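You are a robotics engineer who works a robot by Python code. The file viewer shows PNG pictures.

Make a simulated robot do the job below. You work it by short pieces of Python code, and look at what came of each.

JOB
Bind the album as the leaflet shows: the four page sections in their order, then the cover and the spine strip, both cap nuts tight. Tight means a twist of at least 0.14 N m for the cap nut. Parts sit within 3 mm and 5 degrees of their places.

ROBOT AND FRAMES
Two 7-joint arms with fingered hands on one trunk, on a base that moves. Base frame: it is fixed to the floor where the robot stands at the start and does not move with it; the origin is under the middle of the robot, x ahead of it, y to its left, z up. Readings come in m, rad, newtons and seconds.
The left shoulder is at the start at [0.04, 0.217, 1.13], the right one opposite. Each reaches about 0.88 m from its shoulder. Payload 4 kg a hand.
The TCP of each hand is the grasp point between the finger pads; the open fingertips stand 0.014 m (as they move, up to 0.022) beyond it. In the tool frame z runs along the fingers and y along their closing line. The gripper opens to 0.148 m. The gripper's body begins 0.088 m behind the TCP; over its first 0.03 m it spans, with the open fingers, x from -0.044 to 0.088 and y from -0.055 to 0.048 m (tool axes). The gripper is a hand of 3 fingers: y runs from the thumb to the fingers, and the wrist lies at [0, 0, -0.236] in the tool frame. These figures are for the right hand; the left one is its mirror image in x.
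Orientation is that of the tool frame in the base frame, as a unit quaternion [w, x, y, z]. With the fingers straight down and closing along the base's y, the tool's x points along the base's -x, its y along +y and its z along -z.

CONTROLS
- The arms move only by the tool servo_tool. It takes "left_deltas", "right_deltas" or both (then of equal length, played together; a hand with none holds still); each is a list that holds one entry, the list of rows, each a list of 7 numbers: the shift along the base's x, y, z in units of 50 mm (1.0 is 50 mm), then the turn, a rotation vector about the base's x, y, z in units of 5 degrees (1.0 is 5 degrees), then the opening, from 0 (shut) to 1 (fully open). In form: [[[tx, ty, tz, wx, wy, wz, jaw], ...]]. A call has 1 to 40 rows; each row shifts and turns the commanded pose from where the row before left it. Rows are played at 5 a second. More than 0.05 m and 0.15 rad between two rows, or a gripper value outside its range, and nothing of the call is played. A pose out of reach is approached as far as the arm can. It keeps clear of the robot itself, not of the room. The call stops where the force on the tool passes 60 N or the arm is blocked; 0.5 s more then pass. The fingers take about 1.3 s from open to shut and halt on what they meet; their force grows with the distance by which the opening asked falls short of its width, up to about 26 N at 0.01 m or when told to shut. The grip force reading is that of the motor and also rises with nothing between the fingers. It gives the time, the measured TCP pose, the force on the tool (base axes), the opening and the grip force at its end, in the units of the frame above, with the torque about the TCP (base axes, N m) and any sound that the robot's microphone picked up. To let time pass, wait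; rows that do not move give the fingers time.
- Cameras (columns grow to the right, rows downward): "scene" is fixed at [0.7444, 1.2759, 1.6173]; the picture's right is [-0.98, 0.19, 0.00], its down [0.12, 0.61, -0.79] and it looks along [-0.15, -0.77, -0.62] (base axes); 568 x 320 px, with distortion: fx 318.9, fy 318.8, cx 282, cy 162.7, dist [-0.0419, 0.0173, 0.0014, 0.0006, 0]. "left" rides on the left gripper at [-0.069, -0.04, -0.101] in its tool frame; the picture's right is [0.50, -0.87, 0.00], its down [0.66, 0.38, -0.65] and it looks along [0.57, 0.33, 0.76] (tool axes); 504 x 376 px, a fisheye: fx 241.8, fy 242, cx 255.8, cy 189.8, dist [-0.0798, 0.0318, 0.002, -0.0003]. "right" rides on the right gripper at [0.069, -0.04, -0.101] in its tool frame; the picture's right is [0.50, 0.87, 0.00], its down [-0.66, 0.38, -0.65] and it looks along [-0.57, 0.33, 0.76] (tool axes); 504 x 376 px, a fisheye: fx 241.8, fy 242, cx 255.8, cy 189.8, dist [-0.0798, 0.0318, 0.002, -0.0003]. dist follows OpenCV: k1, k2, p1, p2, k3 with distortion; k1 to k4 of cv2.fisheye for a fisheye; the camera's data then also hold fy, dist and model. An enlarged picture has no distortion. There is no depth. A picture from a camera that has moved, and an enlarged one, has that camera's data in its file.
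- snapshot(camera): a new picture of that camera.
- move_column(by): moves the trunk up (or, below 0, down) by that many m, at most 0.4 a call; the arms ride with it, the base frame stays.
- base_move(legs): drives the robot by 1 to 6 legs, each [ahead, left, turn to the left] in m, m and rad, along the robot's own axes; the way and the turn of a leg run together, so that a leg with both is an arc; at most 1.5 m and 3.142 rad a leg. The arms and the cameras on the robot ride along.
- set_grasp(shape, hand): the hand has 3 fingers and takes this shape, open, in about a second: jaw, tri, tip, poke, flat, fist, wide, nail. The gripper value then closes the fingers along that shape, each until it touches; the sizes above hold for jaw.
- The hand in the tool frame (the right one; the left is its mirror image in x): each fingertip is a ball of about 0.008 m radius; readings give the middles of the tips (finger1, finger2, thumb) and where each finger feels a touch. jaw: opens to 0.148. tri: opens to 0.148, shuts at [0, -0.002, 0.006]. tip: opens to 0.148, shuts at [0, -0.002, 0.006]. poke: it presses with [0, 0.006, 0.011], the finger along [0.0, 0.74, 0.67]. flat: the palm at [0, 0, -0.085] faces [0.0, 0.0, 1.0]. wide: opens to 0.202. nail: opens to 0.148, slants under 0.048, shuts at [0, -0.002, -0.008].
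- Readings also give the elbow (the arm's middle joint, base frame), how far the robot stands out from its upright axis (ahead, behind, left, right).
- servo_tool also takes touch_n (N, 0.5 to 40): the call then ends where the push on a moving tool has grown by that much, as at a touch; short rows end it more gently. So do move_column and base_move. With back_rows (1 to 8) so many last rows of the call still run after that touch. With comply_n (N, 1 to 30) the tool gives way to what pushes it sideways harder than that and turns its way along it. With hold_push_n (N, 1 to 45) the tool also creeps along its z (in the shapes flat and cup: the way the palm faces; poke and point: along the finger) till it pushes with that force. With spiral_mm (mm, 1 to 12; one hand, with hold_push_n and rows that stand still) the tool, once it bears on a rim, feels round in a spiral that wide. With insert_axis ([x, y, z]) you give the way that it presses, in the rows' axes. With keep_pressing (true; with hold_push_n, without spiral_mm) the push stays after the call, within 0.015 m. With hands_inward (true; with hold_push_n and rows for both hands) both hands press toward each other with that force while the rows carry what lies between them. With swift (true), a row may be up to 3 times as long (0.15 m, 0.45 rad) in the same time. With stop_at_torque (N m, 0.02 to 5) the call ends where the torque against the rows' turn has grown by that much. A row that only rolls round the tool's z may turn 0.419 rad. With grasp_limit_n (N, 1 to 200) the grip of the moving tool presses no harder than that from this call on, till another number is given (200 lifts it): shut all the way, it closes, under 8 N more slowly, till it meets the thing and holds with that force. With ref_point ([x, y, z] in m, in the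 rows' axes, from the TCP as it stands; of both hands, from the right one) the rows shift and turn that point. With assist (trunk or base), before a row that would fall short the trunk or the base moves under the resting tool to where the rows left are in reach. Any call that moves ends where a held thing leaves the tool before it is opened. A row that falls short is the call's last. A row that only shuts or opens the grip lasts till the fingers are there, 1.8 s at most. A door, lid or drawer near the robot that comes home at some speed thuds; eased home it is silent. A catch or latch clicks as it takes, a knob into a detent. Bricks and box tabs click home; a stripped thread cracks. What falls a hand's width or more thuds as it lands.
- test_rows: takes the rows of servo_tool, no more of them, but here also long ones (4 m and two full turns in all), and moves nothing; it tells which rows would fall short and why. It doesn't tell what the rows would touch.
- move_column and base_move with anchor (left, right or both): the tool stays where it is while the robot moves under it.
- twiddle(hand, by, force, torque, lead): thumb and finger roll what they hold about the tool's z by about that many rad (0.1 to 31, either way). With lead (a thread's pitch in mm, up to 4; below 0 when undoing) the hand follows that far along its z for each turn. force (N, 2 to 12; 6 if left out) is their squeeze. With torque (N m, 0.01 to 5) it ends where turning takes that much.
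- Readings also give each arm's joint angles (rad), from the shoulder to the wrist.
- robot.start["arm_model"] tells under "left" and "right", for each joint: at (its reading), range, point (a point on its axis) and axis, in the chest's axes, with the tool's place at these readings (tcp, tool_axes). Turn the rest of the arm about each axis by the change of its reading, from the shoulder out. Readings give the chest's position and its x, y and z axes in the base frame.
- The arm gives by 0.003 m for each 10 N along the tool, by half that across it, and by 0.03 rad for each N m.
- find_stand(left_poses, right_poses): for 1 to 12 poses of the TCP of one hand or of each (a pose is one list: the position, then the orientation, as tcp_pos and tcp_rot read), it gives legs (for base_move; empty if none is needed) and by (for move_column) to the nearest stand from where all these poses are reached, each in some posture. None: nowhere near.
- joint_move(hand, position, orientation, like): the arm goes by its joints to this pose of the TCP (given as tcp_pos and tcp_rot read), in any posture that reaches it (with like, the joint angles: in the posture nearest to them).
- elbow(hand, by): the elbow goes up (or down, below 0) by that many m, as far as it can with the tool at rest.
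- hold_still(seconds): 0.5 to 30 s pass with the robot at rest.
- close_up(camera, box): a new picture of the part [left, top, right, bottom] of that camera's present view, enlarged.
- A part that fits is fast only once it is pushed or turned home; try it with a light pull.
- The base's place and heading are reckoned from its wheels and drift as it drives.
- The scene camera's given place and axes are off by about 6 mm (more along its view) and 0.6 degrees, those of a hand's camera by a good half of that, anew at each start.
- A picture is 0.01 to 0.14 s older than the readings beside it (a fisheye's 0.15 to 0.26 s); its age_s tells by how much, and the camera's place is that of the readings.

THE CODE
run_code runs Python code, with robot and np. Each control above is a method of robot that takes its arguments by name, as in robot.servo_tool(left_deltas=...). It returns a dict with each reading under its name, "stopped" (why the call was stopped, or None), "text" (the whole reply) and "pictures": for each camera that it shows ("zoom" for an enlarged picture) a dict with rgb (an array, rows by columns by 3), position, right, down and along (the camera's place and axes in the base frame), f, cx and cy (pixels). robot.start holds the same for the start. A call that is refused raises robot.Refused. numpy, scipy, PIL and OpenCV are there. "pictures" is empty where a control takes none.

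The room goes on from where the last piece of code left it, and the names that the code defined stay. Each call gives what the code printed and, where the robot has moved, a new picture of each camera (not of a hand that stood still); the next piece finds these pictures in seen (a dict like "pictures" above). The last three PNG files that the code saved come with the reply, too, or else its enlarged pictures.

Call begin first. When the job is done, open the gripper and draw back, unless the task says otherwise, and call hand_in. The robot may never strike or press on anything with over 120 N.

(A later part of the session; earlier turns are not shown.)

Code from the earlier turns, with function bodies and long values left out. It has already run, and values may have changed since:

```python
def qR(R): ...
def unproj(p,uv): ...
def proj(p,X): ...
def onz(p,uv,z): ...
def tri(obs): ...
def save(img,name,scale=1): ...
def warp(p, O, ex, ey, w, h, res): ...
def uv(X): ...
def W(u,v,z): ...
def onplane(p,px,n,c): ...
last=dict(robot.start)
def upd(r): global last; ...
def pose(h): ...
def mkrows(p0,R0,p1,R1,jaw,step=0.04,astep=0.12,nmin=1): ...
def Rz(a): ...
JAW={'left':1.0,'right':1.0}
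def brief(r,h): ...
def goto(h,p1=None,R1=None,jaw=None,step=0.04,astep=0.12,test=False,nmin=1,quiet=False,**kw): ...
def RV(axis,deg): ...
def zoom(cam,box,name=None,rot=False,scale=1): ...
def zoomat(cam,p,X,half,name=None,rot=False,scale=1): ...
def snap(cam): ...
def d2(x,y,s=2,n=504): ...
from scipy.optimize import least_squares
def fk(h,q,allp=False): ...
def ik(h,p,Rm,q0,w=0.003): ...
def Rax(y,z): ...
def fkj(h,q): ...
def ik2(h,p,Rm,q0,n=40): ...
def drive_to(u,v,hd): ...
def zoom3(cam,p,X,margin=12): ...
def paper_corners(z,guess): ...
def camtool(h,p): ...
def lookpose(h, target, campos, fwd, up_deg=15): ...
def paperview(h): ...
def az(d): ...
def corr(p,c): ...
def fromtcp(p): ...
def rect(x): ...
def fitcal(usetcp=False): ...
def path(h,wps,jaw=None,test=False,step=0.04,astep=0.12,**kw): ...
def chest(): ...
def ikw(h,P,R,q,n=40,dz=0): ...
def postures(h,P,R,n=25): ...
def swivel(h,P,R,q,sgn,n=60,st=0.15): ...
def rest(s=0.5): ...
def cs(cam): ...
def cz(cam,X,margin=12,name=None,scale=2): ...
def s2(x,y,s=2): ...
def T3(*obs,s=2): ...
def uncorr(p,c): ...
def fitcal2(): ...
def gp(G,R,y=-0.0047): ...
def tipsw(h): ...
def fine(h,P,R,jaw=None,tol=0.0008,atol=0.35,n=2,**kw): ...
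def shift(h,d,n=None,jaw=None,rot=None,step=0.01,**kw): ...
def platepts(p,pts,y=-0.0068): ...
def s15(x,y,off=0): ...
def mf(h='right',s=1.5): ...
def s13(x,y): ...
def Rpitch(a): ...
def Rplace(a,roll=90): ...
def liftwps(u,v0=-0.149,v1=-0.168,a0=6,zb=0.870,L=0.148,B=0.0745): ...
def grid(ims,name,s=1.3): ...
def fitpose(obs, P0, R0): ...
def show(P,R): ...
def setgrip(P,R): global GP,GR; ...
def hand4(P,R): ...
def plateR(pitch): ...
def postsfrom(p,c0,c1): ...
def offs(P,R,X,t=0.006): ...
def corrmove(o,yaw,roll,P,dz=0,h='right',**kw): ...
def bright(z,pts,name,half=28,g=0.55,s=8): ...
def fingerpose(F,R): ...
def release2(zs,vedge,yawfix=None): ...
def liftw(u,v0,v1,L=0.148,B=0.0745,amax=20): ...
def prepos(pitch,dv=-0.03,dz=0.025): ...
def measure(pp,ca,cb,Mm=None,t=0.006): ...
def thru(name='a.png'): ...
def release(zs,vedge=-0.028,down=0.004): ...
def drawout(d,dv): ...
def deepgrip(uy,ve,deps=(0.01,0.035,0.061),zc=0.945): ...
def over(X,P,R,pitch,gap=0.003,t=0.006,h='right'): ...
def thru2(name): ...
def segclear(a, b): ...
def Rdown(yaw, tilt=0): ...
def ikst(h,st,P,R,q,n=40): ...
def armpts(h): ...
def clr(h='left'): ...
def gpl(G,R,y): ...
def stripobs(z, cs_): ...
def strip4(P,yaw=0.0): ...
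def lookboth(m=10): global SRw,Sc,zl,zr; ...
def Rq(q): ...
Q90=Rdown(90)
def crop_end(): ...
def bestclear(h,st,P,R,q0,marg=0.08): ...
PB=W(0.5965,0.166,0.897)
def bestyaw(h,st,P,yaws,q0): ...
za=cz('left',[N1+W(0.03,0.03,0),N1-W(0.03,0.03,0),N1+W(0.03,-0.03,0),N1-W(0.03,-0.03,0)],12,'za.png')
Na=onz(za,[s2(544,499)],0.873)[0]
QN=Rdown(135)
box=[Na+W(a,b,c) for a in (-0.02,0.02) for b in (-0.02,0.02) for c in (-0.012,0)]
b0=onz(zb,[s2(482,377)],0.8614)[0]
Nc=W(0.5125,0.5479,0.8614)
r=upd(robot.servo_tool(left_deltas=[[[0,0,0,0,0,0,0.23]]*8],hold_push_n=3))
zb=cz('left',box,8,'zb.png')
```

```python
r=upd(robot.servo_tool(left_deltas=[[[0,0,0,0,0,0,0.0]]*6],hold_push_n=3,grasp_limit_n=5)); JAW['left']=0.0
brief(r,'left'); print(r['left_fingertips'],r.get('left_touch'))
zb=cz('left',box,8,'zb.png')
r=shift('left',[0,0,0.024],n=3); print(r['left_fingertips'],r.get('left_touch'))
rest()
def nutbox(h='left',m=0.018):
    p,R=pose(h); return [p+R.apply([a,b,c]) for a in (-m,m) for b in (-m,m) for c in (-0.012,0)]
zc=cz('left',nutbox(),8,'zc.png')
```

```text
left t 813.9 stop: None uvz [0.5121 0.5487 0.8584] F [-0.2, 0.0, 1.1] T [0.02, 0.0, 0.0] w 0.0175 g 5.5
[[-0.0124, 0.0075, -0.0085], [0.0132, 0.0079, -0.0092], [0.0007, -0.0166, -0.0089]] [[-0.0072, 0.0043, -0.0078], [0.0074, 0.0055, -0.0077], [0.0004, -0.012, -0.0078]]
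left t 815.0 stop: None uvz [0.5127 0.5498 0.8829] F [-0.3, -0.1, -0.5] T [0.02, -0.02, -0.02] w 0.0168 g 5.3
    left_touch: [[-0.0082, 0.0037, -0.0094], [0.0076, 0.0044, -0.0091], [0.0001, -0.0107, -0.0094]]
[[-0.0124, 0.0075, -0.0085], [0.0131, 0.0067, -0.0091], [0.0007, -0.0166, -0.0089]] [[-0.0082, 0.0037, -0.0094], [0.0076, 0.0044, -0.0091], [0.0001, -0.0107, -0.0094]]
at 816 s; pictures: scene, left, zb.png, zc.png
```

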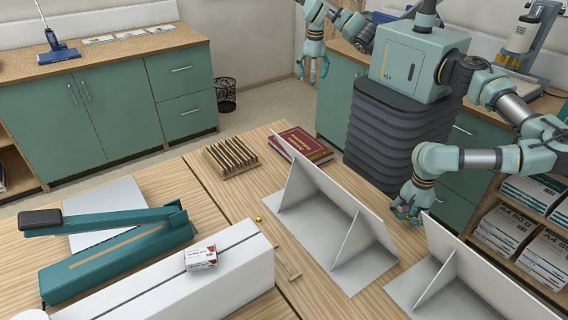

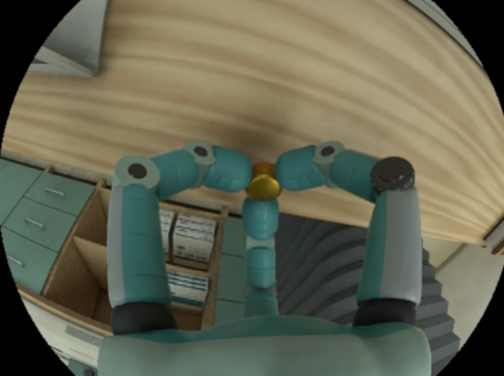

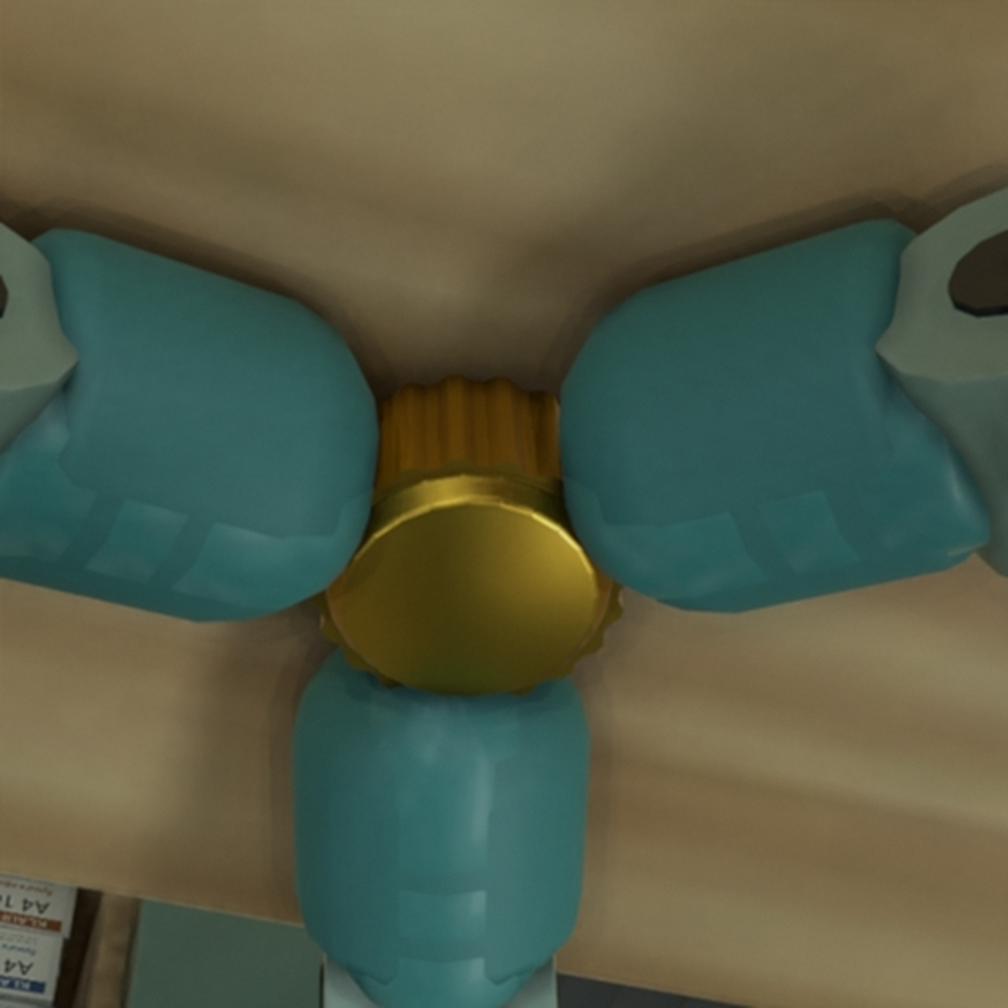

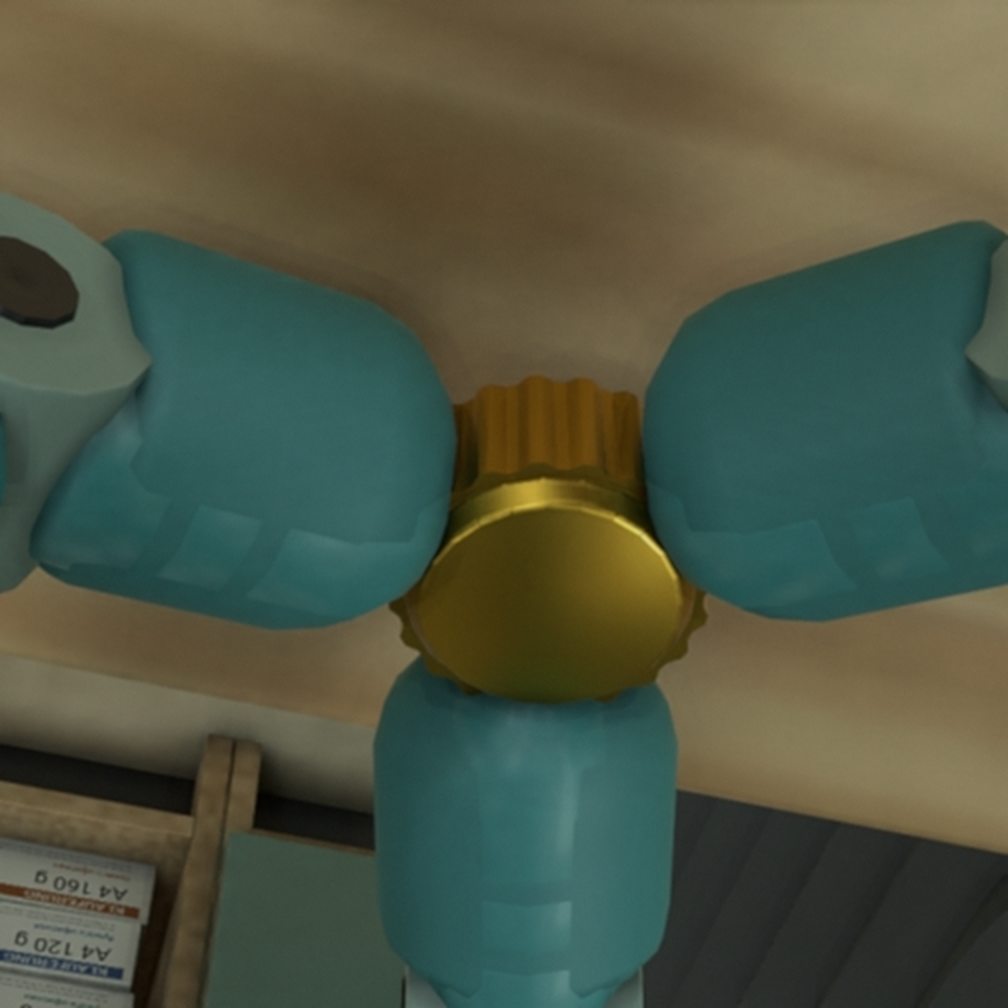

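```python
path('left',[(W(0.513,0.54,0.96),QN),(W(0.53,0.35,0.97),Rdown(110)),(W(0.575,0.18,0.96),Q90)],step=0.03)
clr('left')
RO=lookpose('right',PB,W(0.46,-0.07,1.0),az(60),15)
P,R=RO
for t in [[0.071,0.041,0.006],[-0.071,0.041,0.006],[0,-0.082,0.006],[0,0,-0.088],[0,0,-0.236],[0.069,-0.04,-0.101]]:
    print(t,uv(P+R.apply(t)).round(3))
goto('right',P,R,jaw=0.9,test=True)
```

```text
left t 820.2 stop: None uvz [0.5738 0.1789 0.9598] F [0.1, 0.1, -0.1] T [-0.04, 0.0, 0.02] w 0.0168 g 4.8
   q [1.6, 0.178, -1.679, 1.721, -2.1, 1.758, -0.586] elbow [0.5299 0.4548 1.2272]
elbow [0.531 0.453 1.226] wrist [0.573 0.179 1.196] clear fore 0.225 hand 0.111 upper 0.275
[0.071, 0.041, 0.006] [0.448 0.053 0.95 ]
[-0.071, 0.041, 0.006] [0.554 0.094 1.034]
[0, -0.082, 0.006] [ 0.571 -0.019  0.95 ]
[0, 0, -0.088] [ 0.492 -0.013  1.046]
[0, 0, -0.236] [ 0.441 -0.101  1.153]
[0.069, -0.04, -0.101] [ 0.458 -0.071  1.001]
right hand would fall short: row 3 (row 3: joint 4 at its end (1 is at the shoulder); short by 0.009 m and 0.035 rad; another posture of the arm reaches the last pose; with assist the robot looks for a place from which the rows are in reach)
right fingertips at the last pose, as now bent (base frame): [[0.424, 0.237, 0.963], [0.469, 0.28, 1.008], [0.501, 0.227, 0.962]]
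at 820 s; pictures: scene, left
```

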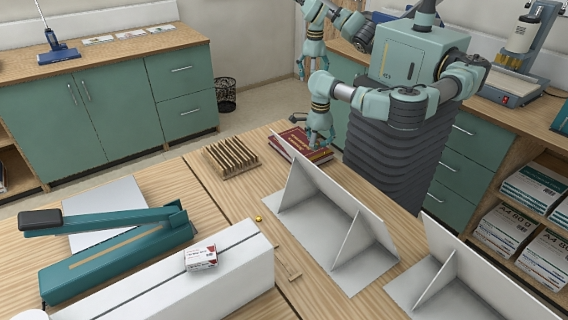

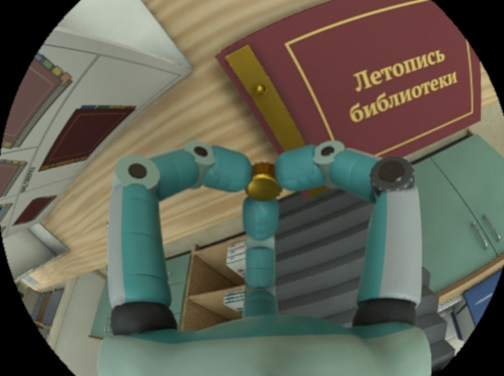

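```python
RO=lookpose('right',PB,W(0.475,-0.075,0.99),az(60),15)
P,R=RO
wp=[(W(0.53,-0.05,1.08),Rdown(115)),(P,R)]
path('right',wp,jaw=0.9,test=True)
path('right',wp,jaw=0.9)
Q120=Rdown(120)
goto('left',W(0.58,0.166,0.945),Q120)
rest()
def pbox(P,m=0.02,h0=-0.005,h1=0.02): return [P+W(a,b,c) for a in (-m,m) for b in (-m,m) for c in (h0,h1)]
zr=cz('right',pbox(PB,0.025,0,0.06),8,'zr.png'); zl=cz('left',pbox(PB,0.02,0,0.01)+nutbox(),8,'zl.png')
```

```text
5 every row is in reach
right fingertips at the last pose, as now bent (base frame): [[0.435, 0.239, 0.963], [0.486, 0.281, 1.002], [0.511, 0.23, 0.948]]
right t 822.9 stop: None uvz [0.5362 0.0355 0.9745] F [0.0, 0.5, -0.1] T [-0.01, 0.0, 0.03] w 0.133 g 0.1
   q [1.73, 1.197, -2.066, 2.292, -1.763, 0.553, 1.993] elbow [ 0.3316 -0.3458  1.2289]
left t 824.4 stop: None uvz [0.5815 0.1657 0.943 ] F [0.2, 0.4, 0.0] T [-0.03, -0.02, -0.02] w 0.0168 g 5.0
at 825 s; pictures: scene, right, left, zr.png, zl.png
```

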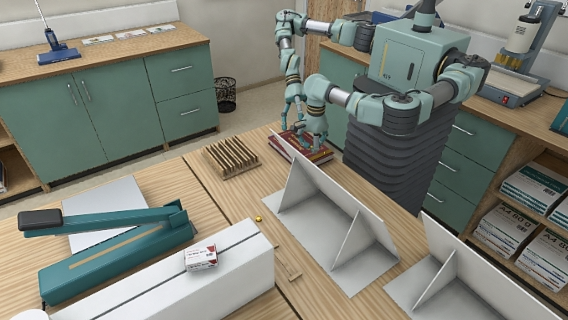

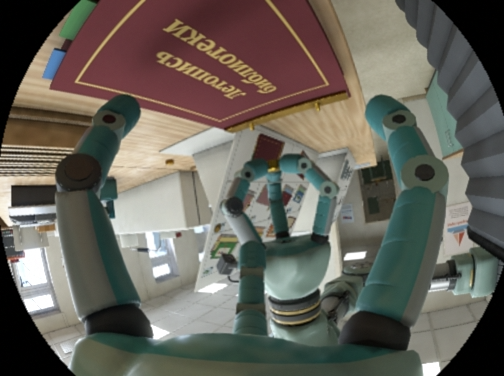

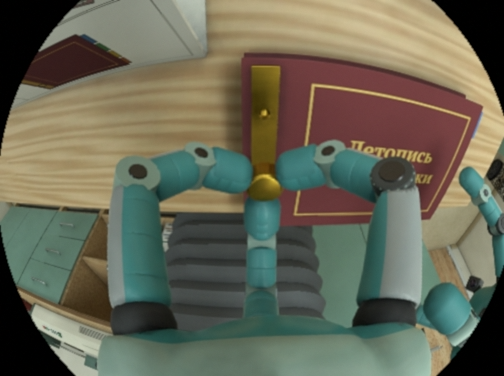

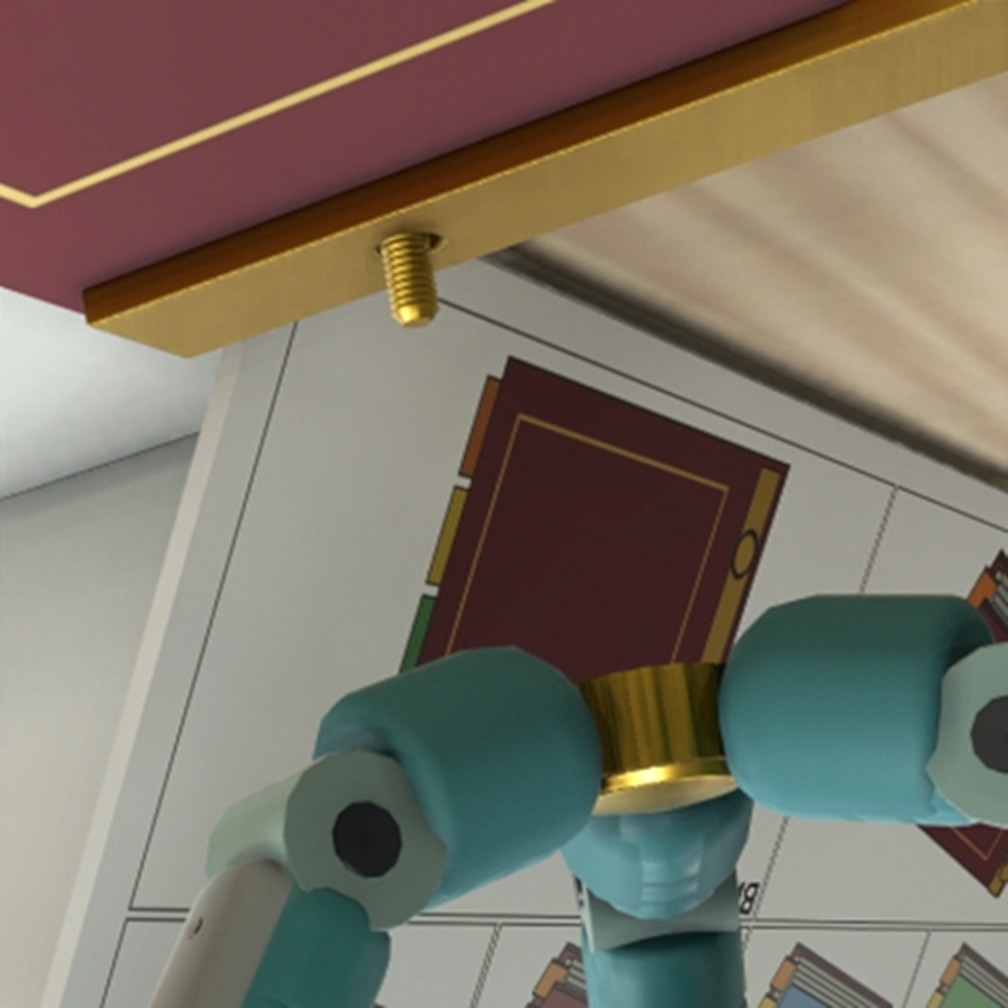

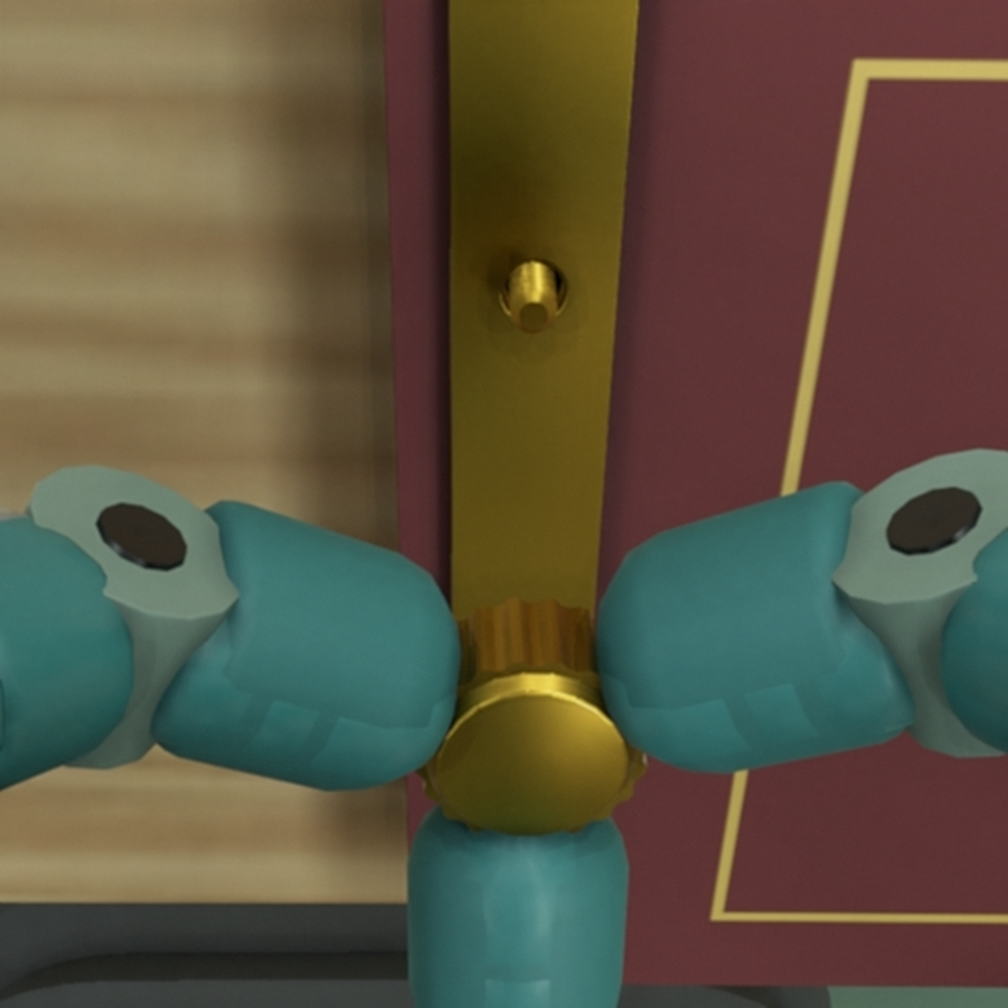

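```python
tipB,e=T3((zl,(533,316)),(zr,(415,319))); print('post',tipB,e, uv(onz(zl,[s2(533,316)],0.9037)[0]))
cap,e=T3((zl,(533,765)),(zr,(666,793))); print('cap',cap,e)
pl,Rl=pose('left'); print('tcp',uv(pl))
for zz in (0.010,0.012,0.014):
    c=onz(zl,[s2(533,765)],pl[2]+zz)[0]; print(zz,uv(c),Rl.inv().apply(c-pl), np.linalg.norm(np.diff(onz(zl,[s2(417,748),s2(648,748)],pl[2]+zz-0.0015),axis=0)))
print(uv(Rl.apply([0,0,1])), np.mean(last['left_touch'],0))
```

```text
post [0.5979 0.1619 0.903 ] [0.0019, 0.0019] [0.5965 0.1629 0.9037]
cap [0.581  0.1633 0.9545] [0.0014, 0.0014]
tcp [0.5814 0.1656 0.9428]
0.01 [0.5779 0.1637 0.9528] [ 0.0039  0.0001 -0.01  ] 0.019688934145822727
0.012 [0.5796 0.1638 0.9548] [ 0.0024 -0.0007 -0.012 ] 0.019273857325628696
0.014 [0.5813 0.1639 0.9568] [ 0.0009 -0.0015 -0.014 ] 0.01885878050543466
[ 0.006   0.0003 -1.    ] [ 0.0008 -0.0011 -0.0087]
at 825 s; pictures: none, as the robot has not moved
```

```python
Pt=pl+W(0.0169,-0.0012,-0.037)
goto('left',Pt+[0,0,0.005],Q120,step=0.012)
fine('left',Pt,Q120)
PB=W(0.5975,0.1625,0.897)
def lookn(P,hl='left',ho='right'):
    global zr,zl
    zr=cz(ho,pbox(P,0.016,-0.002,0.028),4,'zr.png'); zl=cz(hl,pbox(P,0.016,-0.002,0.028),4,'zl.png')
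lookn(PB)
```

```text
left t 826.2 stop: None uvz [0.5994 0.1656 0.9126] F [-0.4, -0.3, 0.2] T [-0.06, -0.02, 0.02] w 0.0163 g 4.7
left at [0.5985 0.1655 0.9053] err mm [ 0.1  1.1 -0.5] deg [-0.12  0.11 -0.07] F [-0.4, -0.4, -0.3]
at 830 s; pictures: scene, left, zr.png, zl.png
```

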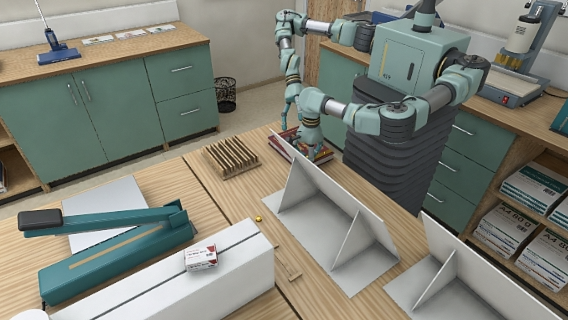

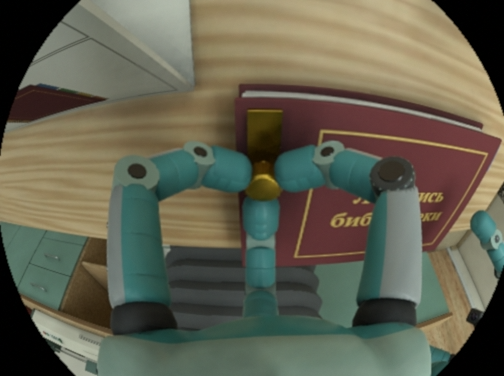

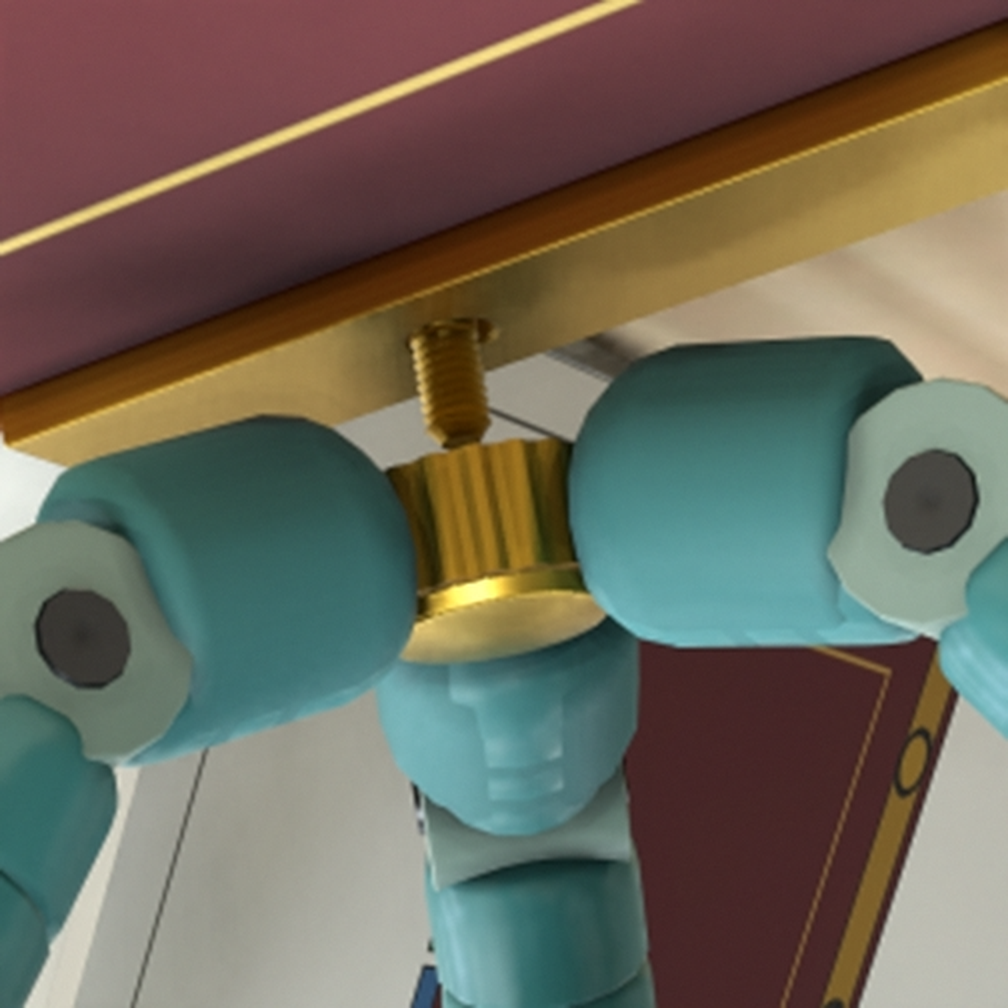

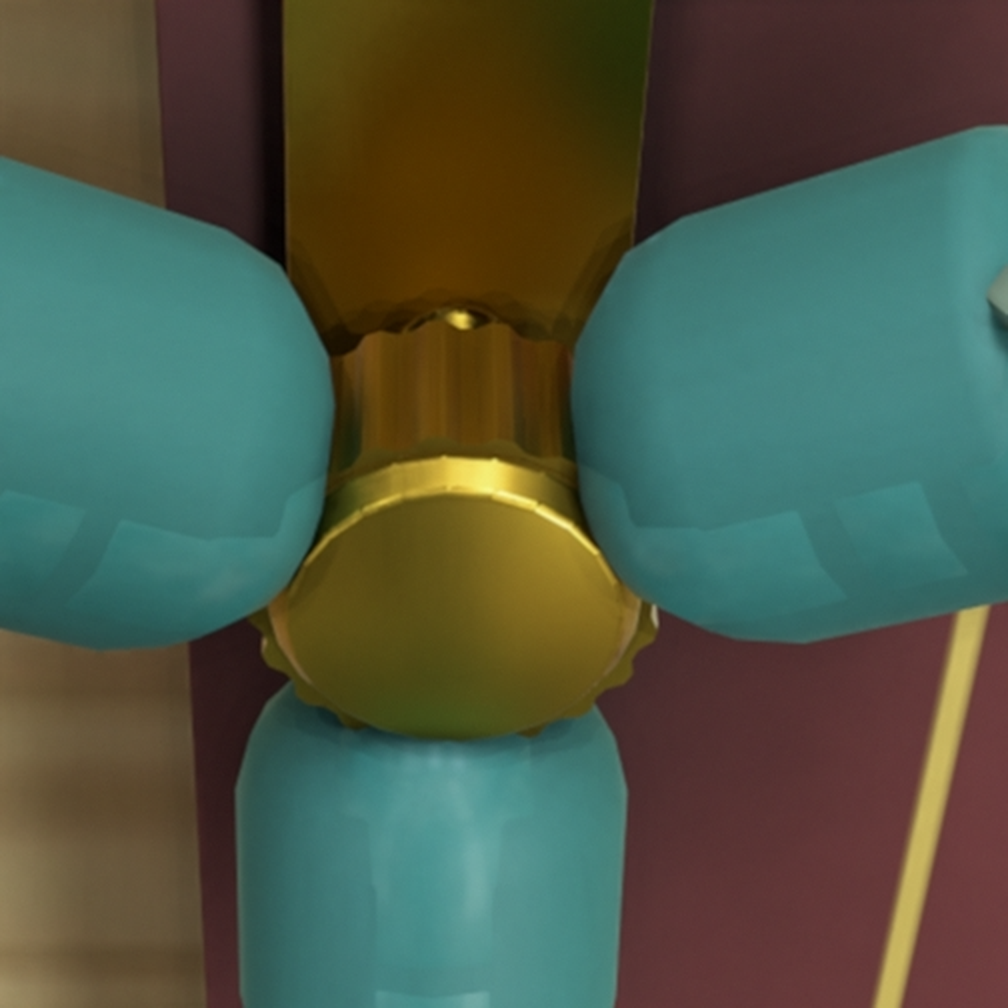

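```python
def circfit(z,px,c0,rad=None):
    # level circle; centre free across the line of sight, at the distance of c0
    a=c0-z['position']; a/=np.linalg.norm(a); e1=np.cross(a,[0,0,1]); e1/=np.linalg.norm(e1); e2=np.cross(a,e1)
    pts=np.array([s2(*p) for p in px]); th=np.linspace(0,2*np.pi,720)
    def f(x):
        c=c0+x[0]*e1+x[1]*e2; r=rad or x[2]
        Pj=proj(z,c+r*np.stack([np.cos(th),np.sin(th),0*th],1))
        return np.min(np.linalg.norm(pts[:,None]-Pj[None],axis=2),1)
    s=least_squares(f,[0,0,0.0083],x_scale=0.001,diff_step=None)
    c=c0+s.x[0]*e1+s.x[1]*e2; return c,s.x[2],s.fun,e1
def lat(z,cn,ppost,zp):
    # sideways offset post - nut as this camera sees it
    a=cn-z['position']; a[2]=0; d=np.linalg.norm(a); a/=d; e1=np.array([-a[1],a[0],0])
    ray=unproj(z,[s2(*ppost)])[0]; X=z['position']+ray*d/(ray@a)
    return uv(e1).round(3),round(float((X-cn)@e1)*1000,2),round(float(X[2]-cn[2])*1000,1)
c0=onz(zl,[s2(455,617)],pose('left')[0][2]+0.012)[0]
cl,rl,fl,_=circfit(zl,[(284,600),(330,533),(400,498),(455,492),(520,503),(590,548),(630,610),(600,685),(530,728),(455,738),(380,728),(310,682)],c0); print(uv(cl),rl,fl.round(1))
c1=zr['position']+unproj(zr,[s2(502,629)])[0]*np.linalg.norm(c0-zr['position'])
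cr,rr,fr,_=circfit(zr,[(400,657),(440,664),(500,658),(560,642),(603,618),(418,621),(470,606),(520,597),(575,594)],c1); print(uv(cr),rr,fr.round(1),proj(zr,cr)*2+0.5)
print(lat(zl,cl,(457,340),0),lat(zr,cr,(459,425),0),lat(zr,cr,(450,350),0))
```

```text
[0.5963 0.1639 0.9175] 0.0079311243687131 [2.6 0.6 0.2 0.8 1.8 2.9 3.6 2.  0.6 2.8 1.6 0.4]
[0.5993 0.1621 0.9163] 0.00785155183996034 [0.1 0.7 0.3 0.4 0.5 0.2 0.6 0.3 0.9] [[497.9472 629.4861]]
(array([ 0.05 , -0.999,  0.   ]), 0.65, -23.3) (array([-0.886,  0.464,  0.   ]), -0.4, -15.1) (array([-0.886,  0.464,  0.   ]), -0.17, -20.7)
at 830 s; pictures: none, as the robot has not moved
```

```python
p0,_=pose('left')
r=shift('left',W(0,-0.0006,-0.002),n=2)
r=upd(robot.servo_tool(left_deltas=[[[0,0,0,0,0,0,0.0]]*6],hold_push_n=2)); brief(r,'left'); print(r['text'][:400])
print(uv(pose('left')[0]-p0),mf('left'))
lookn(PB)
```

```text
left t 830.6 stop: None uvz [0.5987 0.1627 0.9038] F [-0.6, 1.1, 0.0] T [0.0, 0.0, 0.03] w 0.0165 g 5.0
    left_touch: [[-0.0078, 0.004, -0.0084], [0.0079, 0.0051, -0.0086], [-0.0006, -0.0109, -0.0101]]
left t 832.4 stop: None uvz [0.5981 0.1643 0.8986] F [0.8, 0.2, -0.2] T [-0.02, 0.01, 0.02] w 0.0164 g 5.6
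time_s: 832.4
left_tcp_pos: [0.4843, 0.3875, 0.8986]
left_tcp_rot: [-0.002, -0.448, 0.894, -0.002]
left_force: [0.8, 0.2, -0.2]
left_mean force: [-0.05, 0.03, -0.14]
left_wrist_torque: [-0.02, 0.01, 0.02]
left_width: 0.0164
left_finger_force: 5.6
left_shape: nail
left_fingertips: [[-0.0129, 0.0081, -0.009], [0.0131, 0.0067, -0.0091], [-0.0006, -0.0169, -0.009]]
left_touch: [[-0.008, 0.0043, -0.008
[-0.0004 -0.0011 -0.0067] [ 0.4901  0.2027 -0.29  ]
at 834 s; pictures: scene, left, zr.png, zl.png
```

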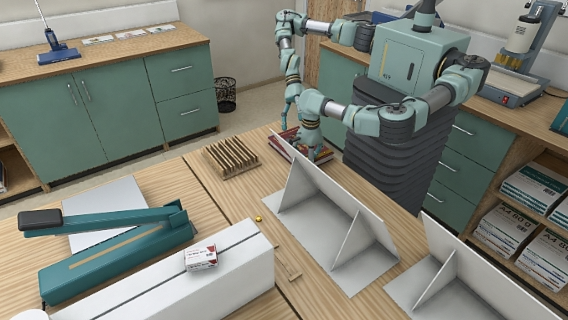

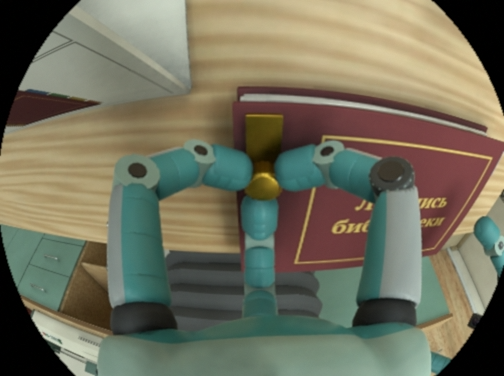

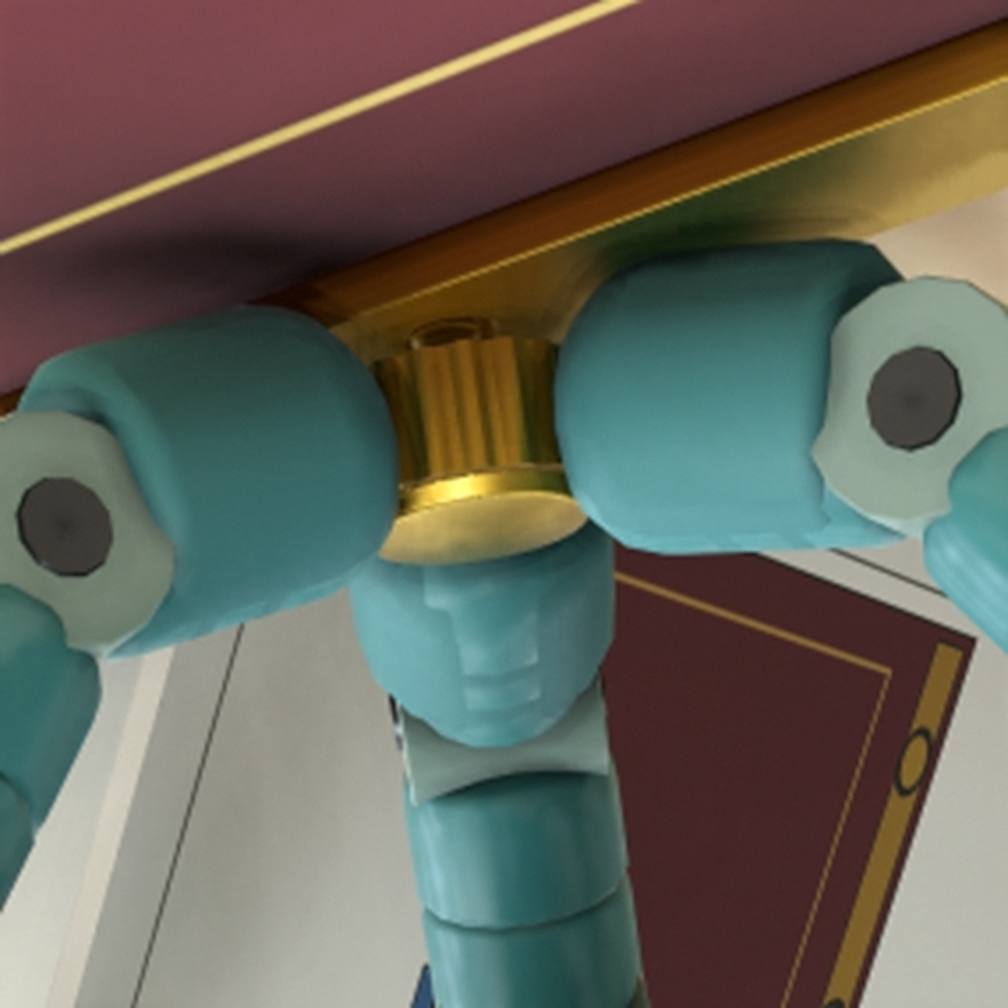

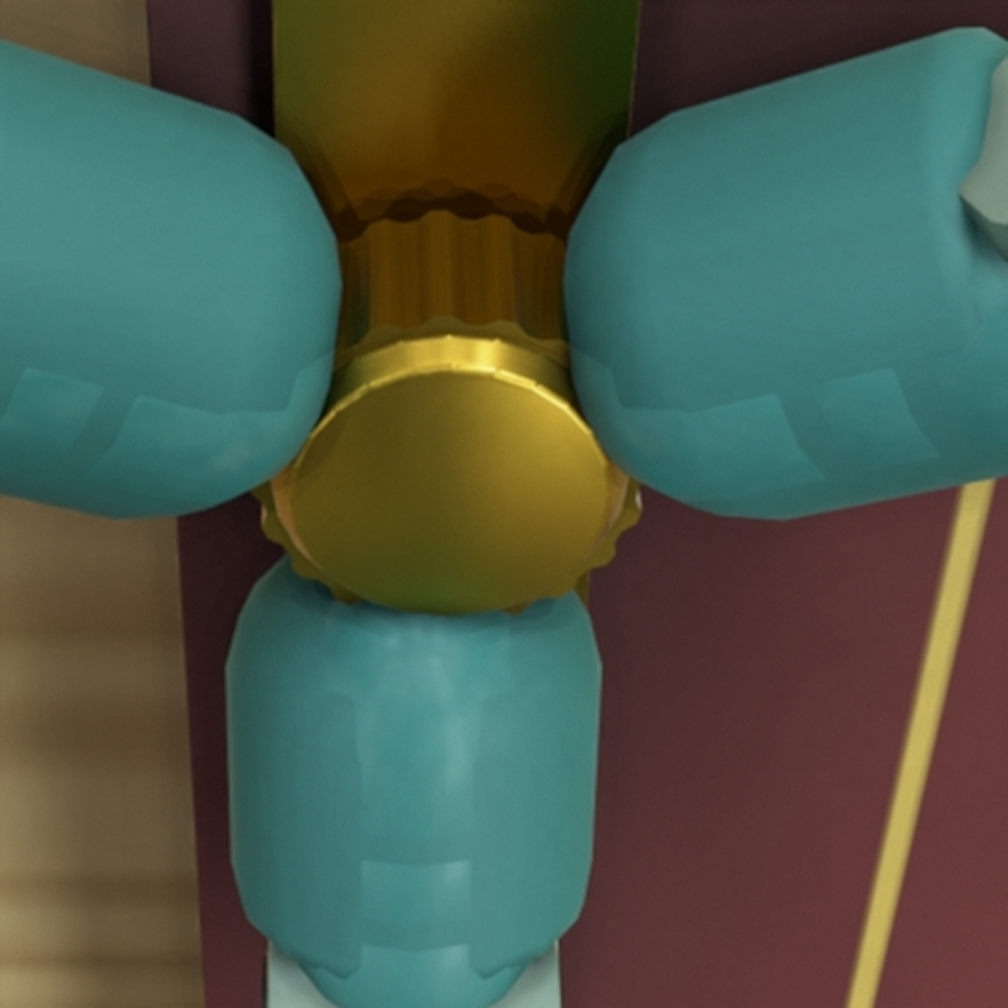

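```python
r=upd(robot.servo_tool(left_deltas=[[[0,0,0,0,0,0,0.0]]*10],hold_push_n=2)); brief(r,'left'); print(r['left_mean force'],[l for l in r['text'].split('\n') if not l.startswith(('left_','right_'))])
print(uv(pose('left')[0]-p0),mf('left'))
lookn(PB)
```

```text
left t 836.1 stop: None uvz [0.5981 0.1646 0.8965] F [2.6, 1.6, 1.7] T [-0.01, 0.02, 0.02] w 0.0164 g 5.0
[0.89, 0.7, 1.26] ['time_s: 836.1', "left joints allow a turn about the tool's z of: [2.967, -3.491]", 'trunk travel left (down, up): [-0.386, 0.12]', 'robot x, y, heading: [0.0402, 0.2338, 0.418]', 'stands out: [0.58, 0.276, 0.288, 0.622]', 'chest position: [0.0424, 0.2342, 1.2161]', 'chest axes: [[0.9145, 0.4047, -0.0044], [-0.4047, 0.9145, 0.0017], [0.0047, 0.0002, 1.0]]']
[-0.0004 -0.0009 -0.0088] [ 1.9179 -0.2489  1.51  ]
at 838 s; pictures: scene, zr.png, zl.png
```

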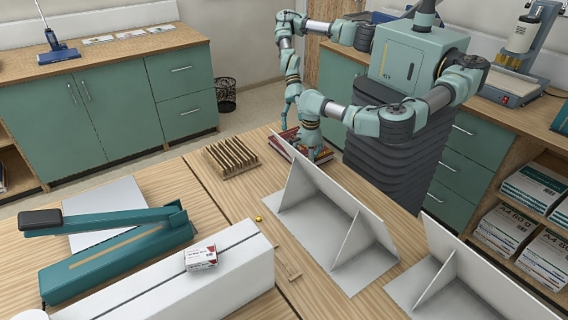

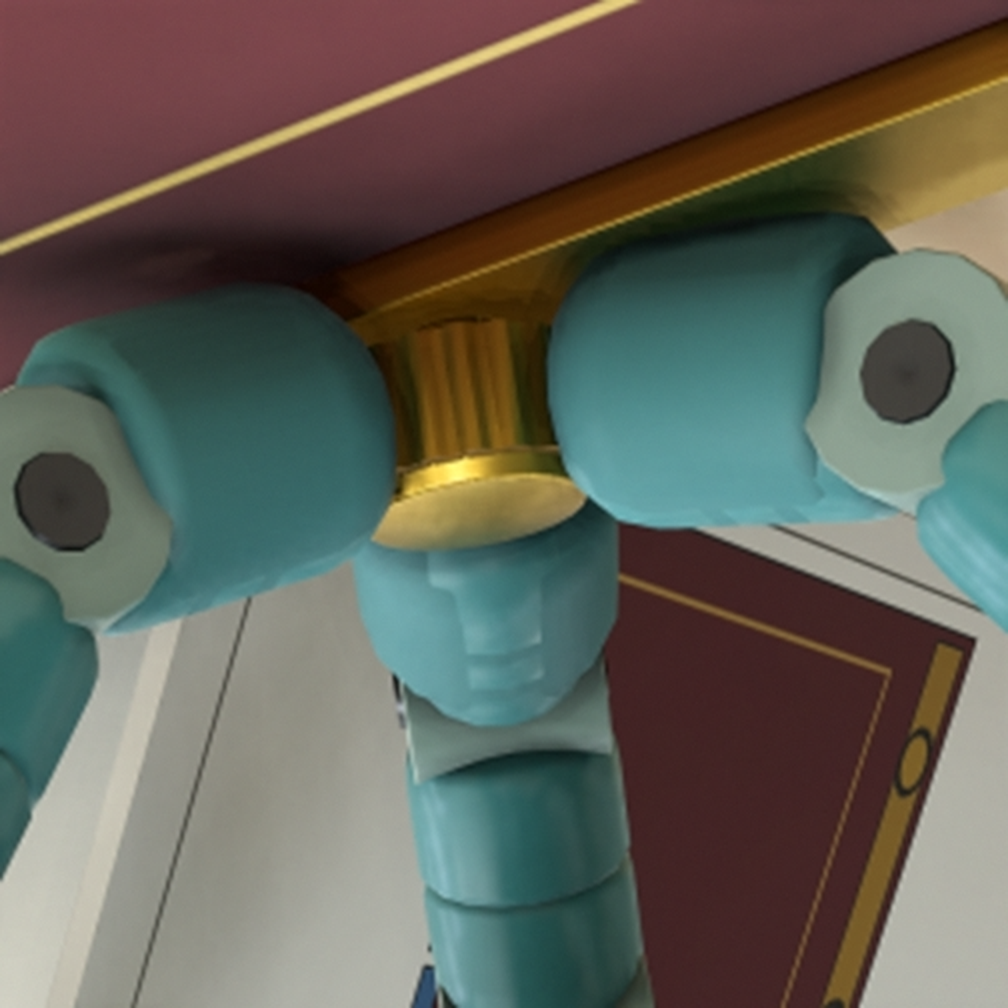

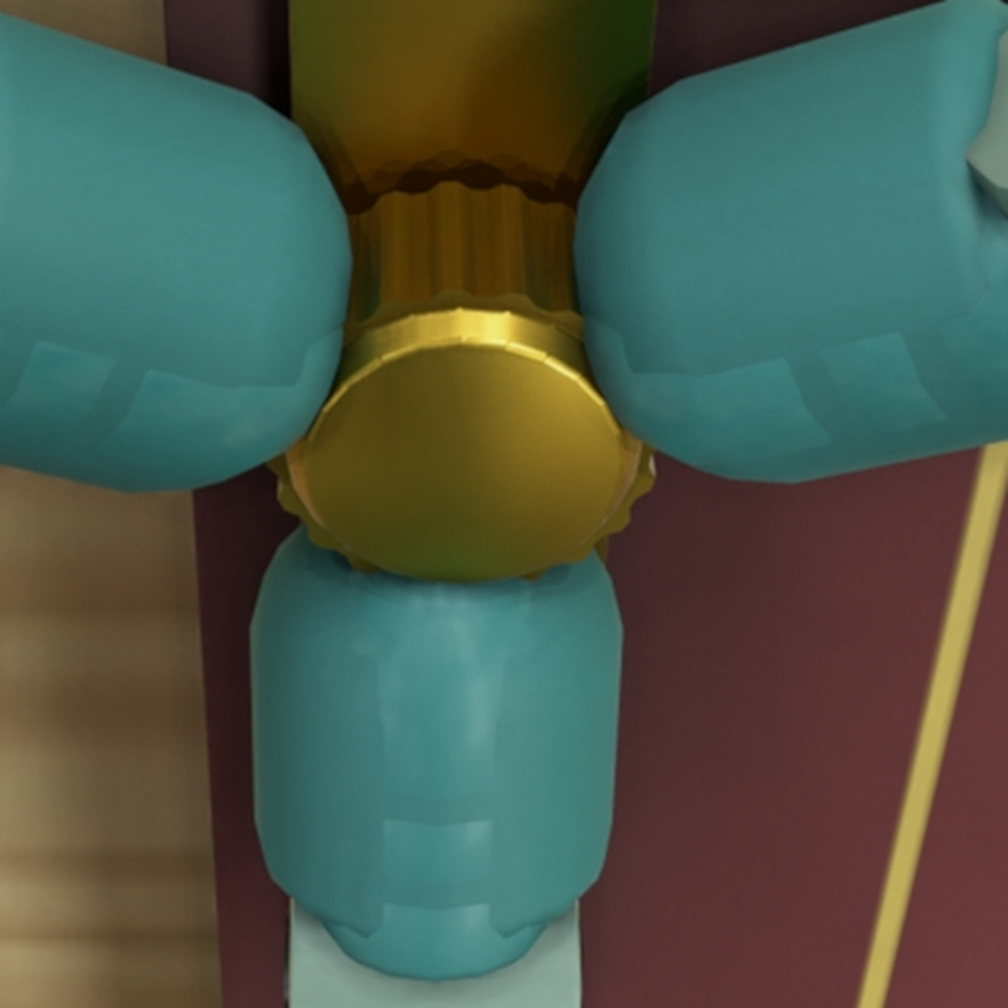

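```python
def extra(r): return [l for l in r['text'].split('\n') if not l.startswith(('left_','right_','trunk','robot x','stands','chest','time_s'))]
zr0=zr
r=upd(robot.twiddle(hand='left',by=6.28,force=6,torque=0.1,lead=0.8)); brief(r,'left'); print(extra(r),r['left_fingertips'])
lookn(PB)
```

```text
left t 868.0 stop: the grip shut on nothing uvz [0.6003 0.1613 0.9079] F [-0.9, 0.2, -0.2] T [0.0, 0.02, 0.0] w 0.0043 g 6.0
['fingers rolled: 1.745', 'strokes: 2', 'stopped: the grip shut on nothing'] [[-0.0056, 0.0023, -0.0084], [0.0061, 0.0036, -0.0099], [0.0007, -0.0107, -0.0103]]
at 868 s; pictures: scene, left, zr.png, zl.png
```

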